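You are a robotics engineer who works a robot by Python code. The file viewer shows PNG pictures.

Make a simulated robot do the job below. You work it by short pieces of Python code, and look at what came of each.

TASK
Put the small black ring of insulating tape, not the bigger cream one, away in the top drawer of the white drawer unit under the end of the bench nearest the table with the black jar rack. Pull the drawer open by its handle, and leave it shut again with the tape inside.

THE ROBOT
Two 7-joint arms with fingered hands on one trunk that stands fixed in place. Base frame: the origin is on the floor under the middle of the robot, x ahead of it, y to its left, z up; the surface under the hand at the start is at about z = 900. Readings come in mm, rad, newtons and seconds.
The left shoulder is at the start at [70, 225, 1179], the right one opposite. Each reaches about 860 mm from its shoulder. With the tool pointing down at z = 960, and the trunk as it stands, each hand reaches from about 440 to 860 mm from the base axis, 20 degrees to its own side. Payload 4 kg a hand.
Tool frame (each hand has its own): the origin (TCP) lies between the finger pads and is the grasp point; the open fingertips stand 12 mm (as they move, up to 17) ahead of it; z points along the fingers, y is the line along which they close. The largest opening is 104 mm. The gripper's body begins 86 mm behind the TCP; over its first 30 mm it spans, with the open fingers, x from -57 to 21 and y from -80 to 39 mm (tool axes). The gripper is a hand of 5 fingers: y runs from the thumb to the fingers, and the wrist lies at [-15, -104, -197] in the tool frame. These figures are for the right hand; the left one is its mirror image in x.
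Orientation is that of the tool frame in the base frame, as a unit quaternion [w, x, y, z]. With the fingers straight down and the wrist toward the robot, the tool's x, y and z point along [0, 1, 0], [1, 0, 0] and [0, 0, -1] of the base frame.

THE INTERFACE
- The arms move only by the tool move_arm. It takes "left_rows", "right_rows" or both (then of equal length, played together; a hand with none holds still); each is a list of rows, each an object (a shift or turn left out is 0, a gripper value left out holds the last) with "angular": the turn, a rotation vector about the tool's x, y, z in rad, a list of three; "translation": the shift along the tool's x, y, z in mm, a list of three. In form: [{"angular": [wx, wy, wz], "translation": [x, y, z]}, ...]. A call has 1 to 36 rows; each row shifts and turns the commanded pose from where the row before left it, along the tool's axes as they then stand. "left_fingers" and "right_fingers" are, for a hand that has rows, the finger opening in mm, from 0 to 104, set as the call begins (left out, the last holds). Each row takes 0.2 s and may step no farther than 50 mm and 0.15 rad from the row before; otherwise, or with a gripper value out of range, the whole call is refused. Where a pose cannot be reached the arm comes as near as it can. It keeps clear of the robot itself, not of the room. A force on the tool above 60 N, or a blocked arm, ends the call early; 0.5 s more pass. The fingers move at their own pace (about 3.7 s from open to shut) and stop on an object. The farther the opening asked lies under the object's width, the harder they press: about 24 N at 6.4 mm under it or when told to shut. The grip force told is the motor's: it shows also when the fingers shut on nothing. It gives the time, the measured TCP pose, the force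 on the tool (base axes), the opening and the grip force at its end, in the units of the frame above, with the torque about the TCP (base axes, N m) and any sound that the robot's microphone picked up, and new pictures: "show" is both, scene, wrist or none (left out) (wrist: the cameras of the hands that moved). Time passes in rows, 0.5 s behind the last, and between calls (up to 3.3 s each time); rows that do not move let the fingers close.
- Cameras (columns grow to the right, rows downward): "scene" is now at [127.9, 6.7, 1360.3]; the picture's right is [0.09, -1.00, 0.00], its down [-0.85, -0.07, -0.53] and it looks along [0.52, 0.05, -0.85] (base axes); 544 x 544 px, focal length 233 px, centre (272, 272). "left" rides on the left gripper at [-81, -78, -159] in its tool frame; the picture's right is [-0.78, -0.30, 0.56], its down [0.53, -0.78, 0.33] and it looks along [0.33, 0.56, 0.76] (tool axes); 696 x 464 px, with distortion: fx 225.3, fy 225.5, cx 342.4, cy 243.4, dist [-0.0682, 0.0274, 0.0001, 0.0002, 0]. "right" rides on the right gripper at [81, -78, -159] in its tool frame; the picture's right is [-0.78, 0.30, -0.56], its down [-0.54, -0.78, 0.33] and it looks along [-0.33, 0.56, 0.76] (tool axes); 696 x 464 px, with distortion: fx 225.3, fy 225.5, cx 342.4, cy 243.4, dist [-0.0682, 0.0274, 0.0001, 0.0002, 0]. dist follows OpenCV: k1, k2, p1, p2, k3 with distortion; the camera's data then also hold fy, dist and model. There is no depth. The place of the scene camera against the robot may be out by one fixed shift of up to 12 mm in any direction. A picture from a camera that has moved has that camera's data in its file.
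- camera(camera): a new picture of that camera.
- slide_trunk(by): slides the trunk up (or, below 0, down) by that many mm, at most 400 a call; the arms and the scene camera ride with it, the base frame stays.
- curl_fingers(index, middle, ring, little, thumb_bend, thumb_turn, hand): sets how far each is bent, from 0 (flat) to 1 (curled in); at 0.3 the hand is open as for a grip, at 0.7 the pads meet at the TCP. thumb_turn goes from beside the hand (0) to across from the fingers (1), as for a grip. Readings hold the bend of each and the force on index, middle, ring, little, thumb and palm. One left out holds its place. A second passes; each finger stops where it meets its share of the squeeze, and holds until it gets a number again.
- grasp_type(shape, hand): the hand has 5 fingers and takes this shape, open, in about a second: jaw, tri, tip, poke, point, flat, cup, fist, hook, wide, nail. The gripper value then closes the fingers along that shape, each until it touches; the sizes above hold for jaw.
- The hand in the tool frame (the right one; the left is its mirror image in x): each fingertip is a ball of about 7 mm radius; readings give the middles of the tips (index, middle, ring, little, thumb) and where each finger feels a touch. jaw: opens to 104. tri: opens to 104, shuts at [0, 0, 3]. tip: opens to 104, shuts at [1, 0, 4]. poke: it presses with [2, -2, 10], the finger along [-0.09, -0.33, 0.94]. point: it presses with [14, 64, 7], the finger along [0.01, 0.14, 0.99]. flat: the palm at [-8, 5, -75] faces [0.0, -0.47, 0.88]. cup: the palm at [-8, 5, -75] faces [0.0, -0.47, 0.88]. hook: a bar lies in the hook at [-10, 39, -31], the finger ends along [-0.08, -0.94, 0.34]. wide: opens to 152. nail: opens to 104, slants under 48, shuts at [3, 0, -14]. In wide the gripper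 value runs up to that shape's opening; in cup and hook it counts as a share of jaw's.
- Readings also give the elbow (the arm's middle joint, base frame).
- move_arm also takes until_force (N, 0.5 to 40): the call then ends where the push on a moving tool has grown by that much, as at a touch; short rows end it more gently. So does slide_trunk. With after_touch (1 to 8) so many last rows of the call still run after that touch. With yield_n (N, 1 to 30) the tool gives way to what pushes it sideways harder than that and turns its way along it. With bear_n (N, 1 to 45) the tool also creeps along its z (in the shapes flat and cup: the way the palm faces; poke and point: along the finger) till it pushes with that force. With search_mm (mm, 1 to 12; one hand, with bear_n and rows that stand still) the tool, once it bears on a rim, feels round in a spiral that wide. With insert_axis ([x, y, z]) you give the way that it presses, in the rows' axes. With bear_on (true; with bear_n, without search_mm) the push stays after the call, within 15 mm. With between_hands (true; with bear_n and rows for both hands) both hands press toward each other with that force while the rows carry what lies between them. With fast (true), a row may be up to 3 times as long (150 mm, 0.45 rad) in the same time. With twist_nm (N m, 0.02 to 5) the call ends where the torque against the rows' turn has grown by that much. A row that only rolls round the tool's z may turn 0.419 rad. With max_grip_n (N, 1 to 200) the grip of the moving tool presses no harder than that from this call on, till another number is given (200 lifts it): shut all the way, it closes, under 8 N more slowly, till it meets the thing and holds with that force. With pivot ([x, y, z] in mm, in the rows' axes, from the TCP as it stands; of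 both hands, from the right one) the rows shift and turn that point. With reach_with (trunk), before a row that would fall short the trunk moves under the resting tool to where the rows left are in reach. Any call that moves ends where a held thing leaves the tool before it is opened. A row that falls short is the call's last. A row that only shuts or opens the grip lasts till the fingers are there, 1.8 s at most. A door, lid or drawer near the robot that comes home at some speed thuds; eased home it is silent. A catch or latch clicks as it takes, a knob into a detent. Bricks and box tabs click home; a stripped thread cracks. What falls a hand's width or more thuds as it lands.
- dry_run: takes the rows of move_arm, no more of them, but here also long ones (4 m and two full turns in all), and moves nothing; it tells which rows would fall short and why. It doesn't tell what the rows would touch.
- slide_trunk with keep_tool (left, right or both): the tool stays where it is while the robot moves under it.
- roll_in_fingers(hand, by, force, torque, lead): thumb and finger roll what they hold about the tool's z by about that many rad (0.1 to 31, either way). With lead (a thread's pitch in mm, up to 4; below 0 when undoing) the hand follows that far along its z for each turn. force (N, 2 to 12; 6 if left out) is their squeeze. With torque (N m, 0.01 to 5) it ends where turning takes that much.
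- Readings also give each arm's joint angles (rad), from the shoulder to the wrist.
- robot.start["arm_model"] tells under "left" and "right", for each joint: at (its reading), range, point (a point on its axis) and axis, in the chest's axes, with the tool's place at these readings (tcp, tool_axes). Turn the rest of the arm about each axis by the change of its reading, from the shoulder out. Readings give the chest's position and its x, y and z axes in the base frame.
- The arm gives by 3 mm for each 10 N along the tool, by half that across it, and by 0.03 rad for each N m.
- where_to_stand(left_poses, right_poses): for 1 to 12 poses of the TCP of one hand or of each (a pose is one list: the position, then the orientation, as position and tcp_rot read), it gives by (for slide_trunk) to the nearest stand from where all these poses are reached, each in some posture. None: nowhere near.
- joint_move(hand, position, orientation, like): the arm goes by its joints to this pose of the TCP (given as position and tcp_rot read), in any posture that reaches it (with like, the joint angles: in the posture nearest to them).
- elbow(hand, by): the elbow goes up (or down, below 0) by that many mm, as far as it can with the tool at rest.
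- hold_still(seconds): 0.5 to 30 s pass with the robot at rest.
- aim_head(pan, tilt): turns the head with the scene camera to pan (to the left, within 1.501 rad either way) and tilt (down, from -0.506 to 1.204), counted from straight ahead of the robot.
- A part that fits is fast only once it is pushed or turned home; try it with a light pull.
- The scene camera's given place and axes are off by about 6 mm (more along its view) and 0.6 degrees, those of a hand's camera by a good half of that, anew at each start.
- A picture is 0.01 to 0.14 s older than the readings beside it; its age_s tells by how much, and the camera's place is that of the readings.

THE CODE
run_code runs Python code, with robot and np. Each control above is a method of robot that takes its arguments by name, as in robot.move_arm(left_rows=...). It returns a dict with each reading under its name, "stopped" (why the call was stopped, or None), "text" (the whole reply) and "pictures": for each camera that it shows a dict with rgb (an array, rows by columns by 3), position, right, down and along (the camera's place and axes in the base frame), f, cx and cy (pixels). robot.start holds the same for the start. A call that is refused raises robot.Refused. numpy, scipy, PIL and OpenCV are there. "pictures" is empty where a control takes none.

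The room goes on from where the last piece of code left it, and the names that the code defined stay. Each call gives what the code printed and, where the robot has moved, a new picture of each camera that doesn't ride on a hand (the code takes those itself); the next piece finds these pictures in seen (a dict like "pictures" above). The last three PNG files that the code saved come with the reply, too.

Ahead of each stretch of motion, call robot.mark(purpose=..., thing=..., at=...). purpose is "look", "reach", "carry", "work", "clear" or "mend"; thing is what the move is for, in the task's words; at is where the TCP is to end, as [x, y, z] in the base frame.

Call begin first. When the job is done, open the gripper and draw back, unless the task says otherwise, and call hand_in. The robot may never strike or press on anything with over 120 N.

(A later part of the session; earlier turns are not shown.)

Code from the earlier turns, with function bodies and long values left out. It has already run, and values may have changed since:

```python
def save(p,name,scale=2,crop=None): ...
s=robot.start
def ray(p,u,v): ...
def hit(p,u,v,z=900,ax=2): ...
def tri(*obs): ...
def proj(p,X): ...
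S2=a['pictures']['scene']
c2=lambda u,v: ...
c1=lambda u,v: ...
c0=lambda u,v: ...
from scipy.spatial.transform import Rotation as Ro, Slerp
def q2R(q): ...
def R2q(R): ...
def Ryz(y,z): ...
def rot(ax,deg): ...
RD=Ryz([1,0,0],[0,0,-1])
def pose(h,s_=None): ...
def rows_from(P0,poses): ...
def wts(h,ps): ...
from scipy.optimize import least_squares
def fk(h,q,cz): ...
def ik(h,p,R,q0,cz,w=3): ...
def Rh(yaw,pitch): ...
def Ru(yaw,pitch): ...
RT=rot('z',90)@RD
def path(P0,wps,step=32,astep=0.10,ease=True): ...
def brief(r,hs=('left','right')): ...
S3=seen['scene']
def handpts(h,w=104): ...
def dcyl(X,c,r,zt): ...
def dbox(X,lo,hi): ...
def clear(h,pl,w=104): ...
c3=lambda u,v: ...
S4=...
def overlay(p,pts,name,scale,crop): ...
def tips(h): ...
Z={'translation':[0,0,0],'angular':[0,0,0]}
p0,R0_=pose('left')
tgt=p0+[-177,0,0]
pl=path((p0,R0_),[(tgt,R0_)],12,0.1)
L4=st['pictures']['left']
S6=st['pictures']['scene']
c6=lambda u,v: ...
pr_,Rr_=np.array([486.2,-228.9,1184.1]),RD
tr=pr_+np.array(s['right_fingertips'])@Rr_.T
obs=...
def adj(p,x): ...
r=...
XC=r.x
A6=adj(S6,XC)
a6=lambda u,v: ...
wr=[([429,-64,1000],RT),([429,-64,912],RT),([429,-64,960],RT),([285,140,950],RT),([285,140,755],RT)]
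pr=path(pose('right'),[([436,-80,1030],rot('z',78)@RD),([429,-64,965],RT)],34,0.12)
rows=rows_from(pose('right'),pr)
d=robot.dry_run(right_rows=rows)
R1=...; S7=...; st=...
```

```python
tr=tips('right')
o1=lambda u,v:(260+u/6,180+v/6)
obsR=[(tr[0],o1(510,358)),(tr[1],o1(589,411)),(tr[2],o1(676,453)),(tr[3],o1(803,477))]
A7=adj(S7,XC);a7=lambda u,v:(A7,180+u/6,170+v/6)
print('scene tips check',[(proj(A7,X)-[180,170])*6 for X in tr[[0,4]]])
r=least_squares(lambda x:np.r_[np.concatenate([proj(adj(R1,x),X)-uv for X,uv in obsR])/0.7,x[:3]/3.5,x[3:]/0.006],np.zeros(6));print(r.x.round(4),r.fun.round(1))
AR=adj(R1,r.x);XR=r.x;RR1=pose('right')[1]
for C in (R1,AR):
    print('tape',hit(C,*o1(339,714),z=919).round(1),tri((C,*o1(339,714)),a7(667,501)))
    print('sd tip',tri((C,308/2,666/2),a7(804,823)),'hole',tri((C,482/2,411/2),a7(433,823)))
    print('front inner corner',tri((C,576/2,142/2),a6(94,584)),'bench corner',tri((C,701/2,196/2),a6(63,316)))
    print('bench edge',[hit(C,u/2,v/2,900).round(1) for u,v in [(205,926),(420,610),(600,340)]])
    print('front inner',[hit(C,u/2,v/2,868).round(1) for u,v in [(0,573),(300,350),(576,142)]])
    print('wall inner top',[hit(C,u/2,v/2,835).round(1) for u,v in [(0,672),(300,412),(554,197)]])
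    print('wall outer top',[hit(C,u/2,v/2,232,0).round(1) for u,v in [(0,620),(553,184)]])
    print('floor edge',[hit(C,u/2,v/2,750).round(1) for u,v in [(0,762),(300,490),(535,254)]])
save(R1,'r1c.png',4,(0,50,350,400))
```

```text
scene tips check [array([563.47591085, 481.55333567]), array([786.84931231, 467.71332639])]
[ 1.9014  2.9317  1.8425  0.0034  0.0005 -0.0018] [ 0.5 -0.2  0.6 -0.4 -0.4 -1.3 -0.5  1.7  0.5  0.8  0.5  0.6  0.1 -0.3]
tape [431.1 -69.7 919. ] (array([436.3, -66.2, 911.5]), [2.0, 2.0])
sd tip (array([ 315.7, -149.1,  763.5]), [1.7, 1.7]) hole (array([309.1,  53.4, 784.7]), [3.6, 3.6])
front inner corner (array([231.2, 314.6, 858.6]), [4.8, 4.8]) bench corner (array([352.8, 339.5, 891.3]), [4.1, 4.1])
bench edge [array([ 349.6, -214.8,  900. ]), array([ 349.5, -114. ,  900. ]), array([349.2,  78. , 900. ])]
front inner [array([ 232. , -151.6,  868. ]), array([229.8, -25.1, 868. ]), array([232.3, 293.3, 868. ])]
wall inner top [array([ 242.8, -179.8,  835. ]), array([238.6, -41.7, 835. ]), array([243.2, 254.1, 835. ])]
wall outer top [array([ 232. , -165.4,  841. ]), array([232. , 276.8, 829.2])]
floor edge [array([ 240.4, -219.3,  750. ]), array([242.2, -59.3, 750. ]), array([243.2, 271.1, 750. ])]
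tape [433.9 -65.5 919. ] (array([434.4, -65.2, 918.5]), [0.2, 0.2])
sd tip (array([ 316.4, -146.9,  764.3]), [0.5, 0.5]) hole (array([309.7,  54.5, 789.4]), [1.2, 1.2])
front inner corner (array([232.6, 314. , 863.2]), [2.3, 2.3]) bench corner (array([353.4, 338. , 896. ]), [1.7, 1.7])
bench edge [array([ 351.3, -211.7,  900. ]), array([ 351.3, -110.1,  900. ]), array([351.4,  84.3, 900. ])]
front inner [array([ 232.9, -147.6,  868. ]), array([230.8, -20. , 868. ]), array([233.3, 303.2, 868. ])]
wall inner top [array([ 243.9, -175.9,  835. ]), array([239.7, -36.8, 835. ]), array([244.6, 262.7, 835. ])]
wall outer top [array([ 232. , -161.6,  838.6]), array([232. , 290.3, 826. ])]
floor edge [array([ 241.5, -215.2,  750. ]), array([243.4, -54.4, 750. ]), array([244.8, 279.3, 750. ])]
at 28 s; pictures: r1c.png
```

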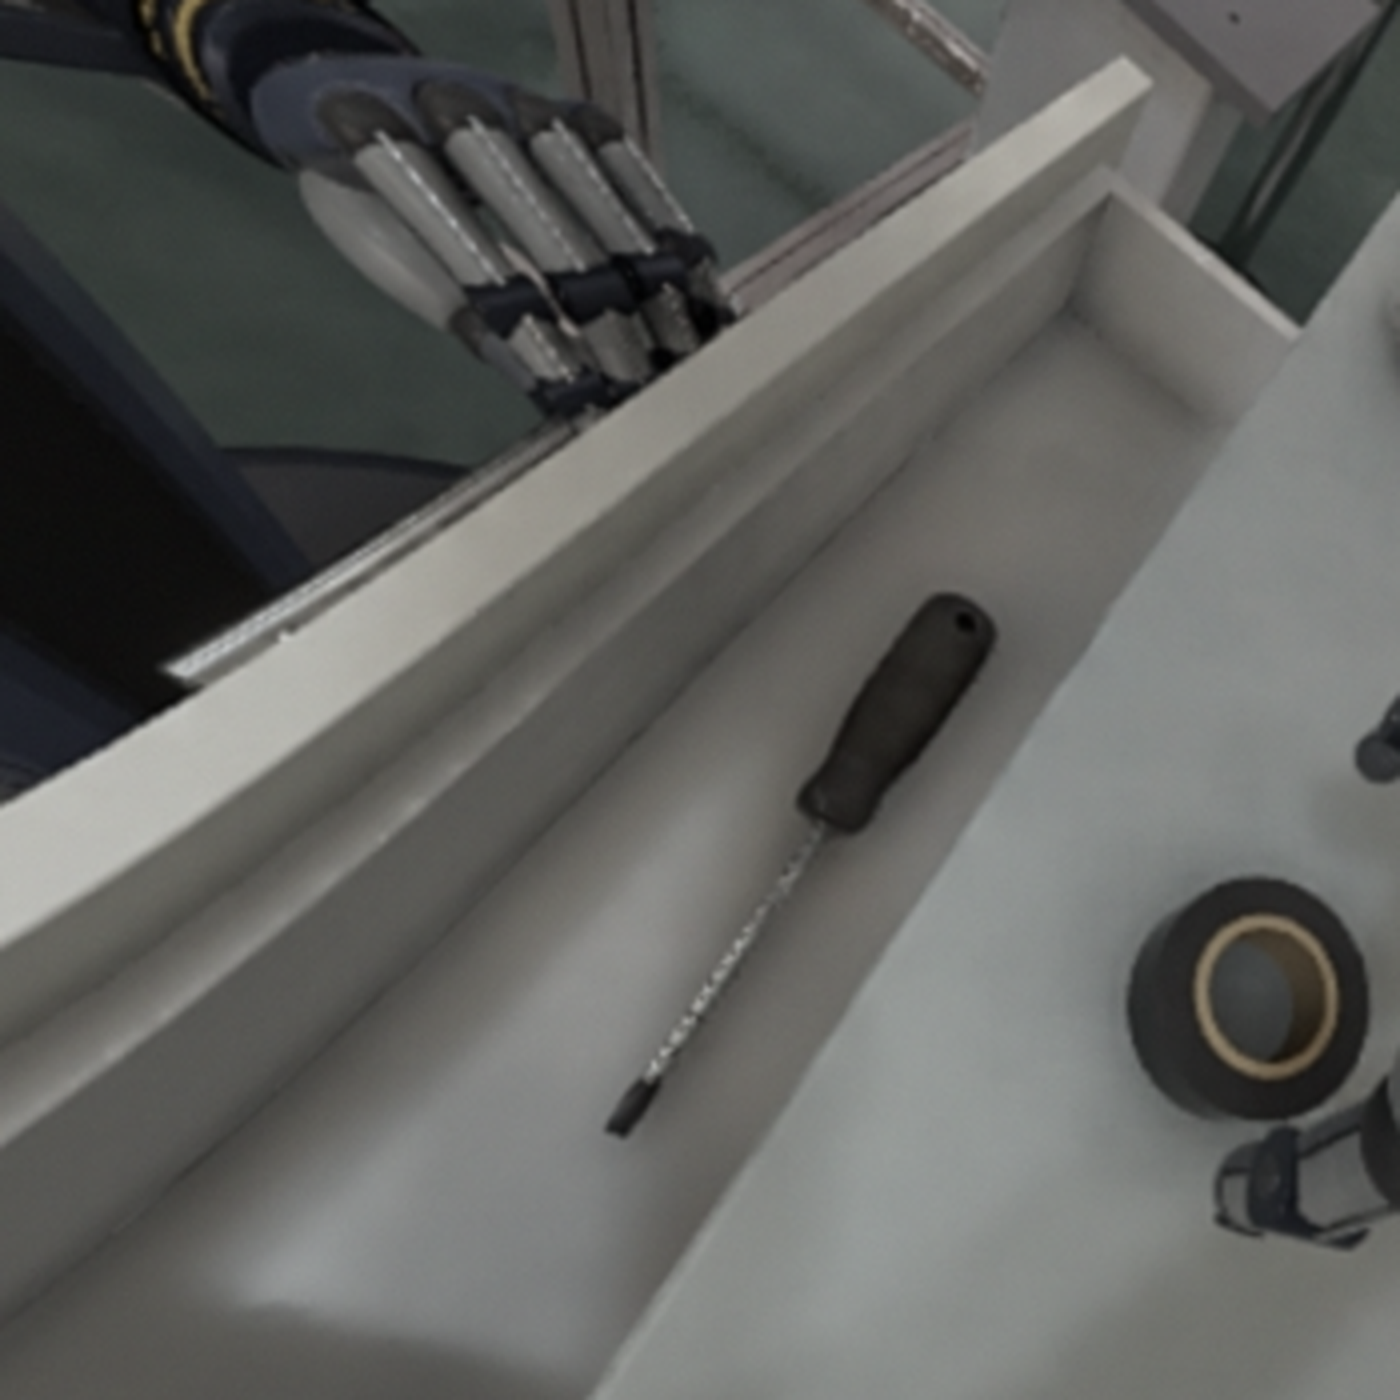

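```python
tg=[432,-65.5,914]
pr=path(pose('right'),[(tg,RT)],15,0.1)
robot.mark(purpose='reach',thing='small black ring of insulating tape',at=tg)
st=robot.move_arm(right_rows=rows_from(pose('right'),pr),until_force=5,show='wrist');brief(st,['right'])
R2=st['pictures']['right'];save(R2,'r2.png',6,(260,180,440,380))
e=pose('right')[0]-tg;print(e)
if st['stopped'] is None and abs(e[0])<2.5 and abs(e[1])<4 and abs(e[2])<2.5:
    st=robot.move_arm(right_rows=[Z],right_fingers=45,max_grip_n=12,show='wrist');brief(st,['right'])
    R3=st['pictures']['right'];save(R3,'r3.png',6,(260,180,440,380))
```

```text
stopped None t 30.5 chest [0.8, -1.6, 1329.2] []
right {'position': [433.1, -63.0, 913.1], 'tcp_rot': [0.0, 0.002, 1.0, 0.003], 'wrist_force': [-0.6, -0.9, 0.1], 'wrist_torque': [0.01, 0.01, -0.02], 'gripper_width': 86.9, 'grasp_force': 0.0, 'shape': 'jaw', 'bend': [0.36, 0.37, 0.37, 0.38, 0.37, 0.98], 'finger forces': [0.0, 0.1, 0.0, 0.0, 0.1, 0.1], 'fingertips': [[5.3, 51.0, 4.2], [-11.6, 51.4, 4.1], [-26.8, 51.7, 0.0], [-42.8, 49.1, -14.6], [-0.2, -50.8, 3.7]], 'joint angles': [0.696, 0.651, -1.101, 1.759, 1.318, -1.049, -0.735], 'elbow': [252.3, -412.2, 1124.5]}
[ 1.1  2.5 -0.9]
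stopped None t 32.0 chest [0.7, -1.7, 1329.2] []
right {'position': [432.9, -63.2, 913.2], 'tcp_rot': [-0.001, 0.003, 1.0, 0.003], 'wrist_force': [0.2, 0.8, -0.3], 'mean force': [0.04, -0.11, -0.13], 'wrist_torque': [-0.01, -0.01, 0.01], 'gripper_width': 53.6, 'grasp_force': 11.9, 'shape': 'jaw', 'bend': [0.48, 0.49, 0.53, 0.54, 0.5, 1.0], 'finger forces': [6.0, 5.1, 0.0, 0.0, 11.3, 0.0], 'fingertips': [[6.6, 33.9, 4.7], [-12.0, 35.7, 3.5], [-25.8, 29.2, -0.2], [-43.8, 30.9, -12.1], [0.2, -33.8, 2.9]], 'touch': [[5.9, 30.8, 3.7], [-9.1, 30.7, 4.3], None, None, [0.7, -28.9, 3.4]], 'joint angles': [0.696, 0.651, -1.101, 1.759, 1.318, -1.049, -0.735], 'elbow': [252.3, -412.2, 1124.5]}
at 32 s; pictures: scene, r2.png, r3.png
```

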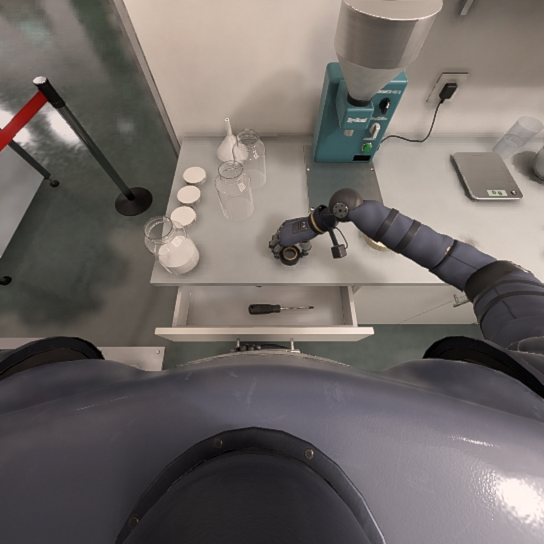

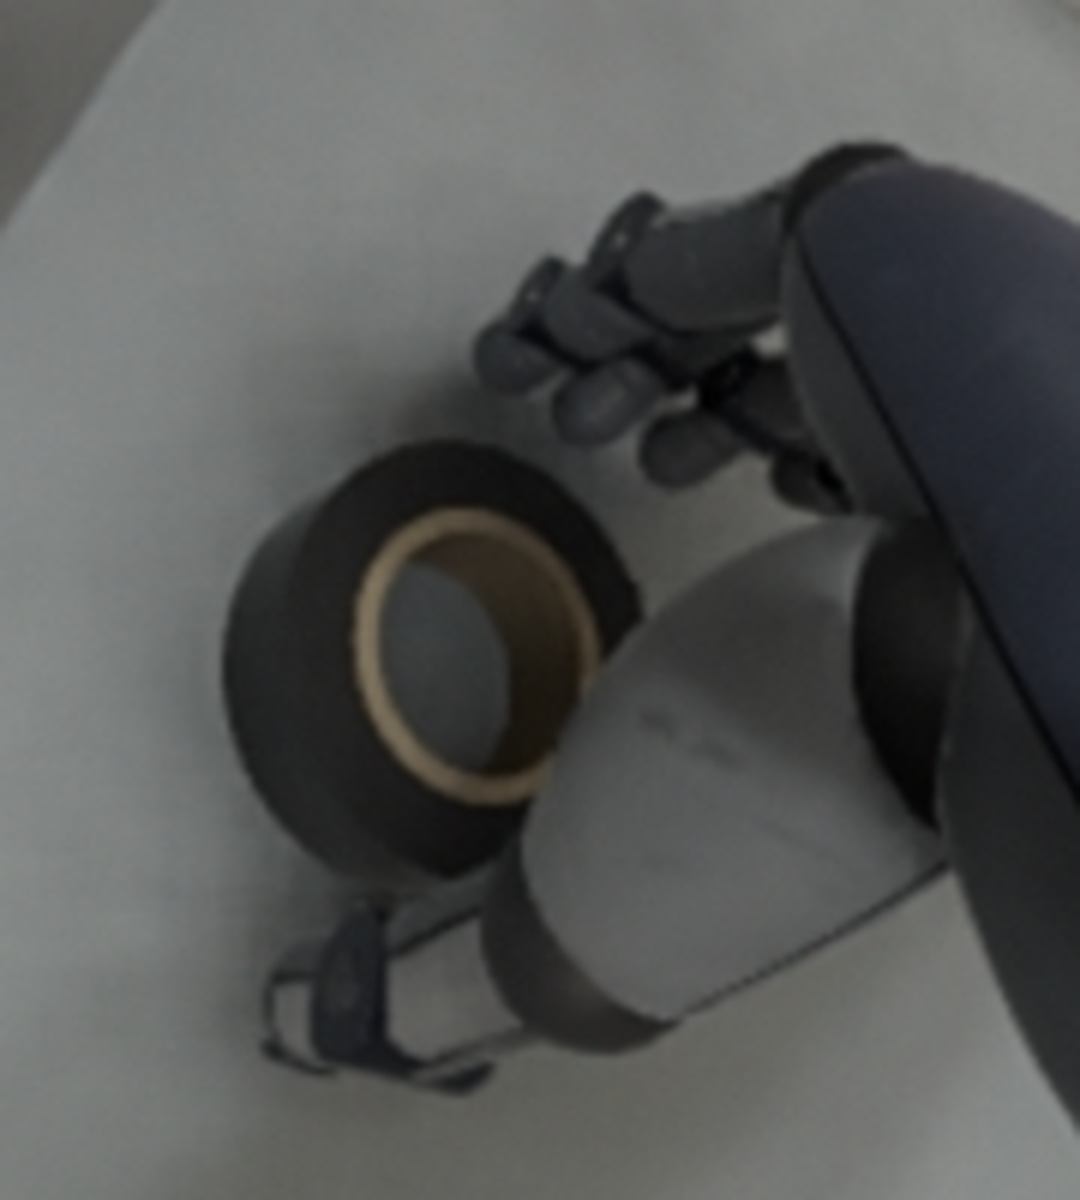

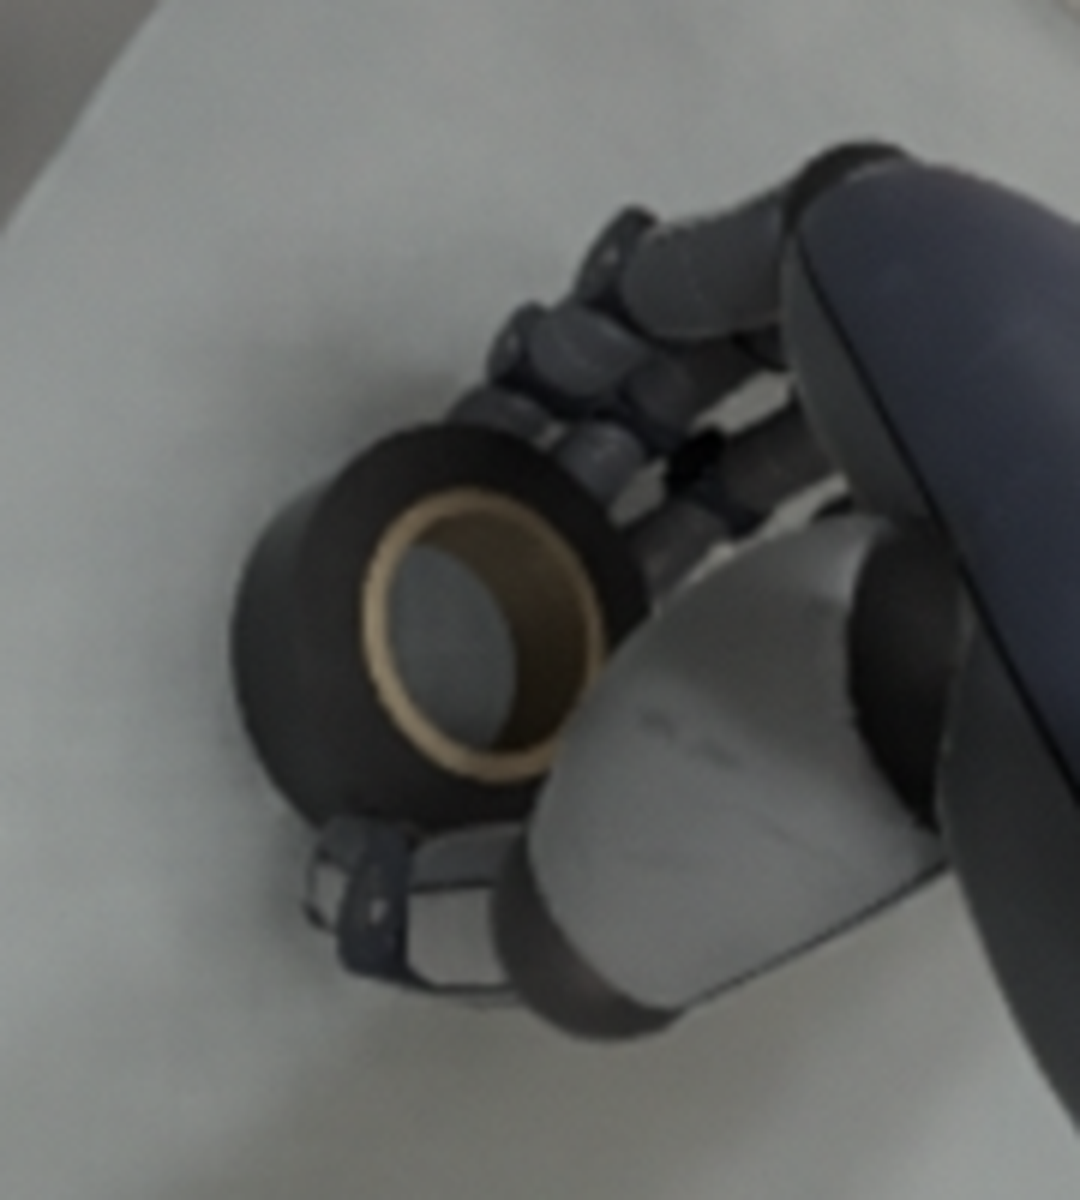

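```python
tg=[281,160,905]
pr=path(pose('right'),[([428,-57,945],RT),([345,50,960],RT),([284,148,942],RT),(tg,RT)],26,0.1)
rows=rows_from(pose('right'),pr)
d=robot.dry_run(right_rows=rows+rows_from(pr[-1],[([284,160,760],RT)]));print(d['text'],len(rows))
if 'every row' in d['text']:
    robot.mark(purpose='carry',thing='small black ring of insulating tape, into the top drawer',at=tg)
    st=robot.move_arm(right_rows=rows,show='both');brief(st)
    R4=st['pictures']['right'];S8=st['pictures']['scene']
    save(R4,'r4.png',2);save(S8,'s8c.png',6,(130,200,370,380))
```

```text
every row is in reach
right fingertips at the last pose, as now bent (base frame): [[277.0, 194.0, 755.0], [295.0, 194.0, 755.0], [310.0, 188.0, 759.0], [326.0, 190.0, 771.0], [284.0, 125.0, 756.0]] 15
stopped None t 35.4 chest [0.4, -0.7, 1327.5] []
left {'position': [182.5, 37.1, 794.4], 'tcp_rot': [0.497, 0.65, 0.458, 0.349], 'wrist_force': [3.7, -4.8, -0.4], 'wrist_torque': [-0.01, -0.04, 0.03], 'gripper_width': 0.2, 'grasp_force': 23.7, 'shape': 'jaw', 'bend': [0.7, 0.72, 0.72, 0.71, 0.69, 1.0], 'finger forces': [12.7, 0.0, 0.0, 2.1, 18.8, 0.0], 'fingertips': [[-4.6, 6.0, 4.9], [10.3, -0.6, 2.5], [26.2, 0.5, 0.6], [43.0, 2.6, -12.3], [0.6, -6.7, 2.2]], 'touch': [[-5.4, 6.0, -2.9], None, None, [46.8, 1.1, -15.0], [1.6, -4.8, -3.5]], 'joint angles': [-0.286, 0.23, -1.236, 0.869, -2.443, -1.689, 2.595], 'elbow': [-16.7, 281.7, 1012.4]}
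right {'position': [279.3, 161.1, 902.9], 'tcp_rot': [0.002, -0.002, 1.0, -0.001], 'wrist_force': [0.2, -0.3, -0.7], 'wrist_torque': [0.01, 0.01, -0.01], 'gripper_width': 52.9, 'grasp_force': 12.1, 'shape': 'jaw', 'bend': [0.48, 0.49, 0.54, 0.54, 0.51, 1.0], 'finger forces': [5.8, 5.4, 0.0, 0.1, 11.4, 0.0], 'fingertips': [[6.6, 33.9, 4.7], [-10.5, 34.7, 4.0], [-25.8, 29.2, -0.2], [-43.5, 30.6, -12.0], [-0.6, -35.3, 2.7]], 'touch': [[6.1, 30.1, 3.8], [-9.0, 31.8, 4.2], None, None, [-1.8, -29.7, 2.9]], 'joint angles': [0.602, 0.133, -1.403, 1.817, 0.67, -1.117, -0.08], 'elbow': [257.9, -248.9, 1059.7]}
at 35 s; pictures: scene, r4.png, s8c.png
```

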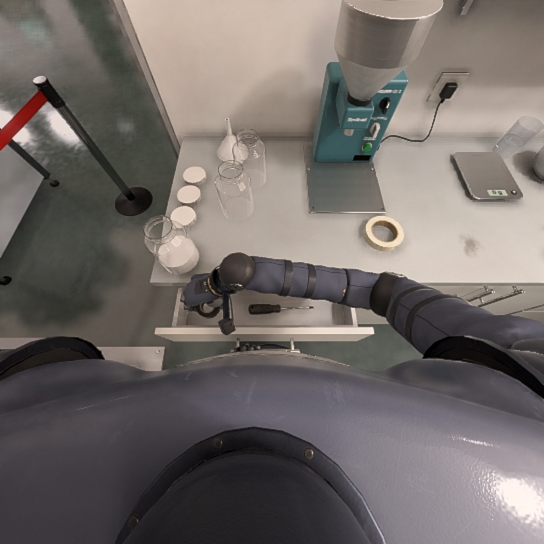

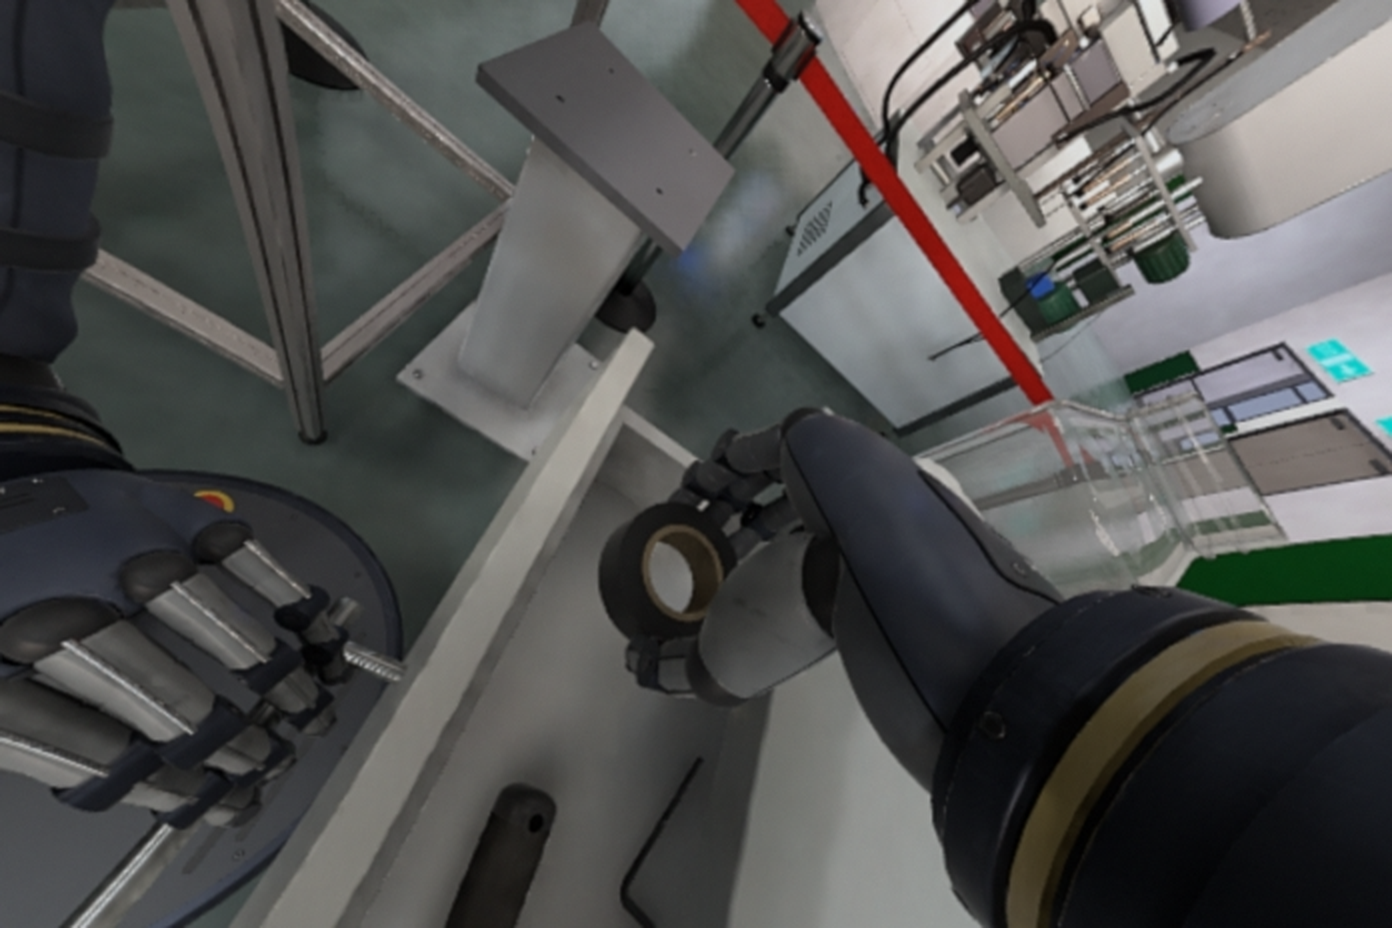

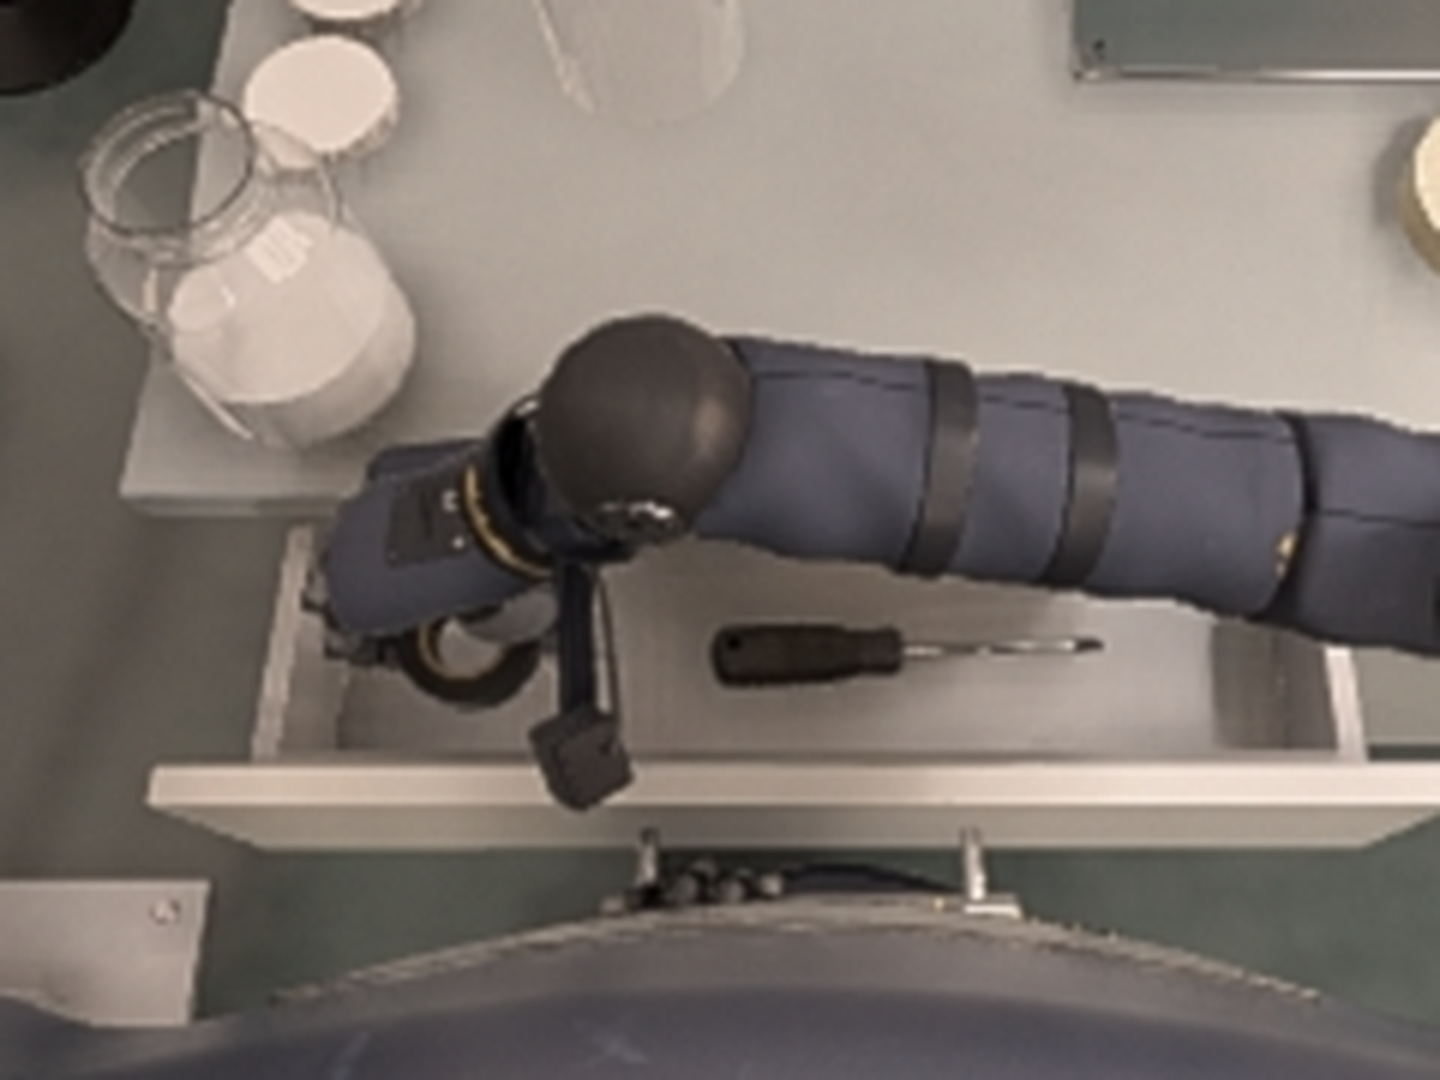

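```python
tg=[283,160,752]
pr=path(pose('right'),[([282,160,850],RT),([283,160,785],RT)],16,0.1,False)
pr+=path(pr[-1],[(tg,RT)],2.5,0.1,False)
robot.mark(purpose='carry',thing='small black ring of insulating tape, into the top drawer',at=[283,160,770])
st=robot.move_arm(right_rows=rows_from(pose('right'),pr),until_force=3,show='both');brief(st)
R5=st['pictures']['right'];S9=st['pictures']['scene']
save(R5,'r5.png',2);save(S9,'s9c.png',6,(130,200,370,380))
```

```text
stopped stopped in row 15 (right hand): the force on the tool changed by as much as was asked; the commanded pose now lies on the row's line, as far along as the tool got t 42.1 chest [-0.0, -0.4, 1327.5] []
left {'position': [183.6, 37.1, 793.2], 'tcp_rot': [0.497, 0.649, 0.458, 0.349], 'wrist_force': [2.8, -1.4, -0.6], 'wrist_torque': [-0.07, -0.03, 0.1], 'gripper_width': 0.2, 'grasp_force': 24.0, 'shape': 'jaw', 'bend': [0.7, 0.73, 0.72, 0.71, 0.69, 1.0], 'finger forces': [15.5, 0.0, 0.0, 2.2, 18.9, 0.1], 'fingertips': [[-6.2, 5.2, 3.2], [10.4, -2.3, 0.6], [26.2, 0.5, 0.6], [43.0, 2.6, -12.3], [0.6, -6.7, 2.2]], 'touch': [[-7.8, 4.9, -3.3], None, None, [47.2, 0.4, -13.8], [0.2, -5.7, -5.1]], 'joint angles': [-0.284, 0.229, -1.236, 0.869, -2.442, -1.691, 2.595], 'elbow': [-14.4, 278.3, 1011.8]}
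right {'position': [284.5, 159.3, 774.1], 'tcp_rot': [0.002, -0.002, 1.0, -0.001], 'wrist_force': [0.0, 0.1, -0.1], 'wrist_torque': [0.03, 0.0, -0.01], 'gripper_width': 53.2, 'grasp_force': 12.4, 'shape': 'jaw', 'bend': [0.49, 0.49, 0.54, 0.54, 0.52, 1.0], 'finger forces': [6.2, 5.7, 0.1, 0.0, 11.5, 0.0], 'fingertips': [[6.6, 33.9, 4.7], [-11.2, 34.3, 4.1], [-25.8, 29.2, -0.2], [-43.5, 30.6, -12.0], [-0.2, -35.4, 2.7]], 'touch': [[4.7, 30.4, 4.0], [-9.4, 30.0, 3.9], None, None, [-0.6, -29.9, 3.2]], 'joint angles': [0.494, 0.103, -1.475, 1.436, 0.674, -0.778, -0.283], 'elbow': [225.8, -239.1, 1038.4]}
at 42 s; pictures: scene, r5.png, s9c.png
```

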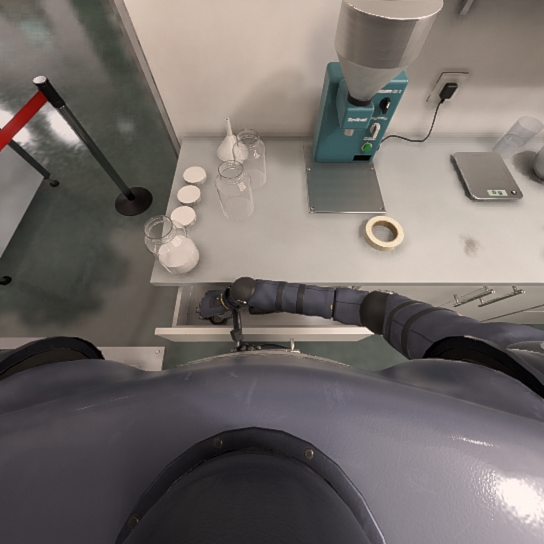

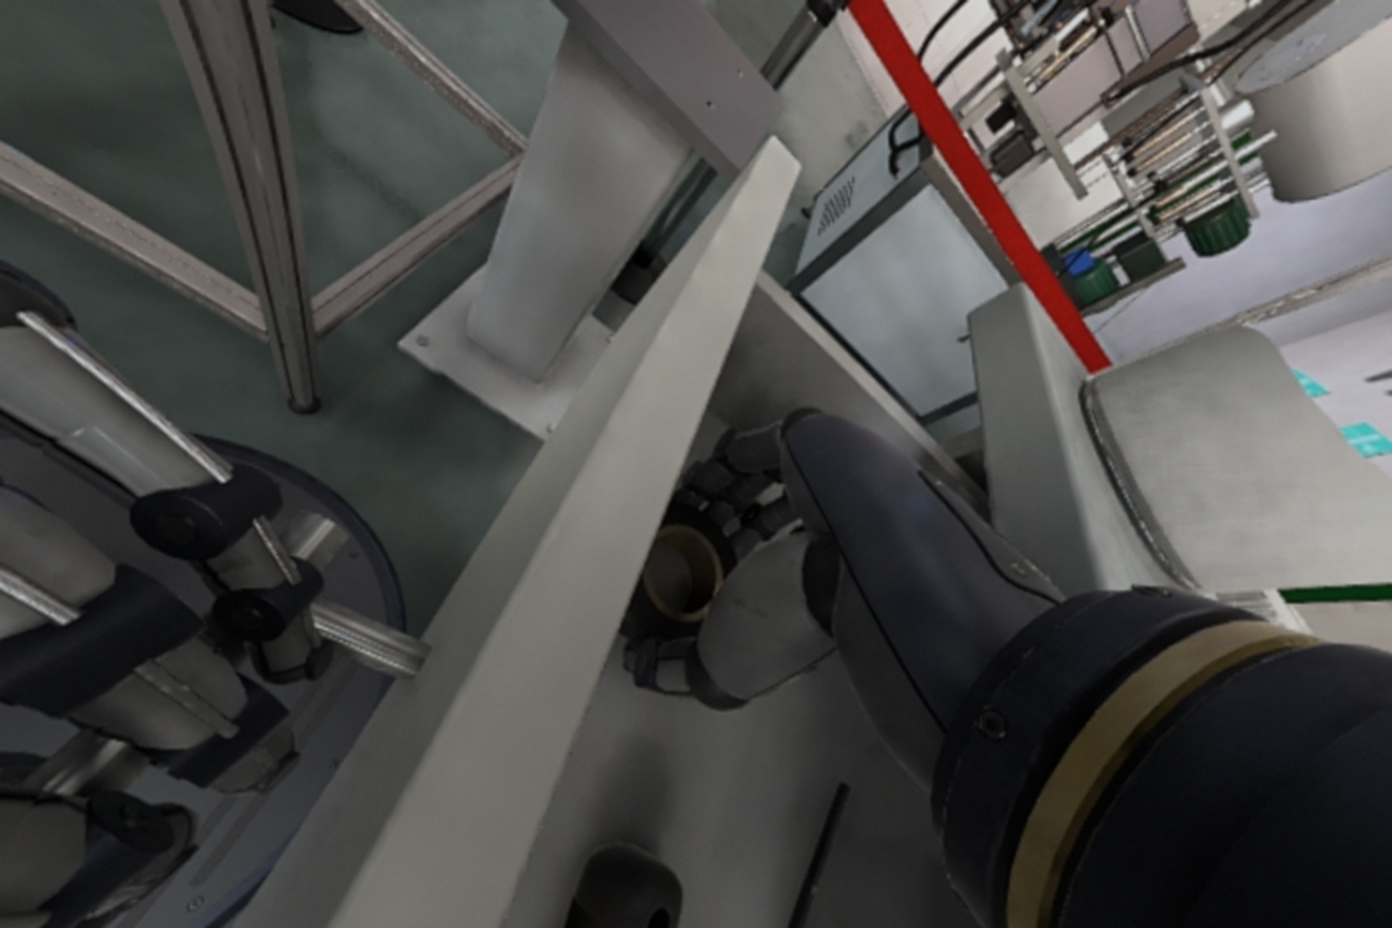

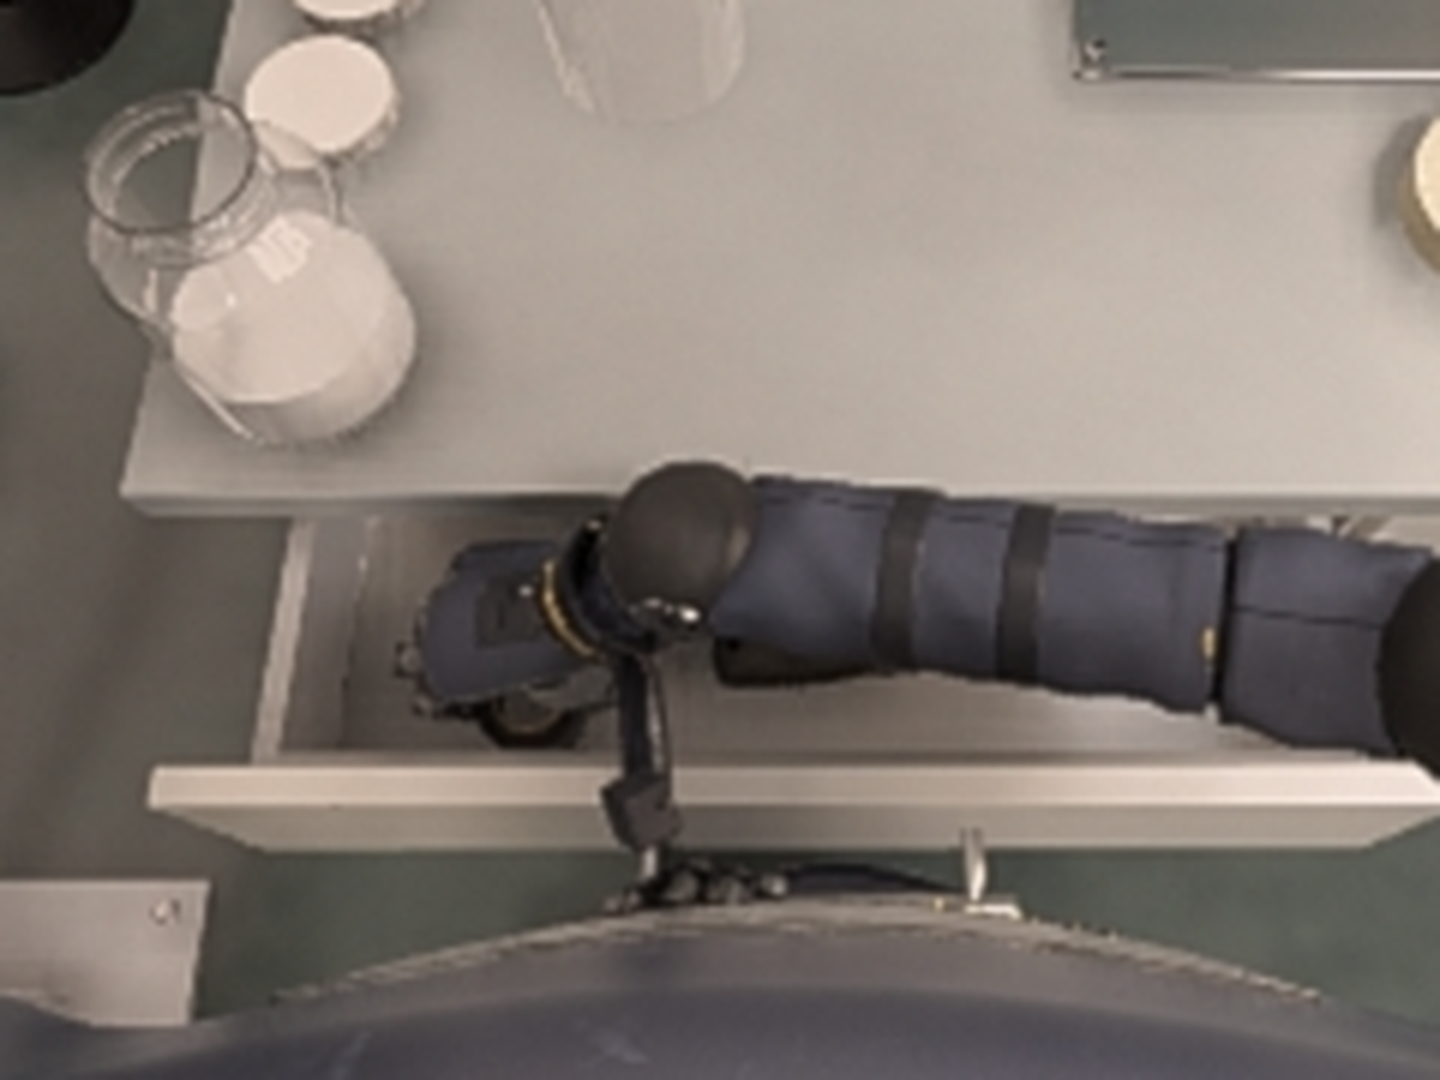

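```python
tg=[330,-70,1010]
robot.mark(purpose='clear',thing='small black ring of insulating tape',at=tg)
st=robot.move_arm(right_rows=[Z],right_fingers=76);brief(st,['right'])
if st['right_gripper_width']>70:
    pr=path(pose('right'),[([281,159,840],RT),([281,140,925],RT),([295,60,985],RT),(tg,rot('z',80)@RD)],28,0.1)
    rows=rows_from(pose('right'),pr)
    d=robot.dry_run(right_rows=rows);print(d['text'],len(rows))
    if 'every row' in d['text']:
        st=robot.move_arm(right_rows=rows,show='both');brief(st)
        R6=st['pictures']['right'];S10=st['pictures']['scene']
        save(R6,'r6.png',2);save(S10,'s10c.png',6,(130,200,370,380))
```

```text
stopped None t 43.9 chest [-0.1, -0.3, 1327.5] []
right {'position': [284.0, 159.5, 773.6], 'tcp_rot': [-0.001, -0.002, 1.0, 0.0], 'wrist_force': [0.6, 0.2, -0.6], 'mean force': [-0.08, 0.0, 0.08], 'wrist_torque': [-0.01, -0.02, -0.03], 'gripper_width': 77.0, 'grasp_force': 0.0, 'shape': 'jaw', 'bend': [0.41, 0.41, 0.41, 0.41, 0.4, 0.99], 'finger forces': [0.1, 0.1, 0.1, 0.0, 0.0, 0.0], 'fingertips': [[6.3, 44.9, 3.4], [-11.0, 45.2, 5.0], [-27.2, 45.0, 0.0], [-42.4, 46.8, -13.5], [-0.3, -45.9, 2.7]], 'joint angles': [0.497, 0.105, -1.475, 1.433, 0.689, -0.778, -0.29], 'elbow': [229.6, -240.7, 1038.1]}
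every row is in reach
right fingertips at the last pose, as now bent (base frame): [[330.0, -26.0, 1006.0], [347.0, -29.0, 1006.0], [362.0, -32.0, 1010.0], [378.0, -33.0, 1024.0], [320.0, -117.0, 1007.0]] 16
stopped None t 47.5 chest [0.5, -0.4, 1327.7] []
left {'position': [183.3, 36.7, 793.1], 'tcp_rot': [0.497, 0.649, 0.458, 0.35], 'wrist_force': [1.0, -3.0, -0.2], 'wrist_torque': [0.0, 0.01, 0.07], 'gripper_width': 0.2, 'grasp_force': 23.9, 'shape': 'jaw', 'bend': [0.71, 0.73, 0.72, 0.71, 0.69, 1.0], 'finger forces': [14.0, 0.0, 0.1, 2.0, 19.5, 0.0], 'fingertips': [[-4.7, 4.8, 4.1], [9.7, -1.0, 0.7], [26.2, 0.5, 0.6], [43.1, 2.9, -11.9], [0.6, -6.7, 2.2]], 'touch': [[-6.8, 4.9, -3.8], None, None, [47.2, -0.1, -14.3], [0.7, -5.8, -4.8]], 'joint angles': [-0.284, 0.229, -1.236, 0.869, -2.442, -1.689, 2.595], 'elbow': [-13.4, 280.9, 1014.7]}
right {'position': [328.2, -68.9, 1009.8], 'tcp_rot': [0.003, 0.089, 0.996, 0.003], 'wrist_force': [-0.2, 1.2, 0.3], 'wrist_torque': [-0.03, -0.02, 0.02], 'gripper_width': 77.0, 'grasp_force': 0.0, 'shape': 'jaw', 'bend': [0.4, 0.41, 0.41, 0.41, 0.4, 0.99], 'finger forces': [0.0, 0.0, 0.1, 0.0, 0.0, 0.0], 'fingertips': [[6.3, 44.9, 3.4], [-11.0, 45.2, 5.0], [-27.2, 45.0, 0.0], [-42.4, 46.8, -13.5], [-0.3, -45.9, 2.7]], 'joint angles': [0.642, 0.846, -1.037, 2.347, 1.077, -1.147, -0.133], 'elbow': [216.4, -459.8, 1150.1]}
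at 47 s; pictures: scene, r6.png, s10c.png
```

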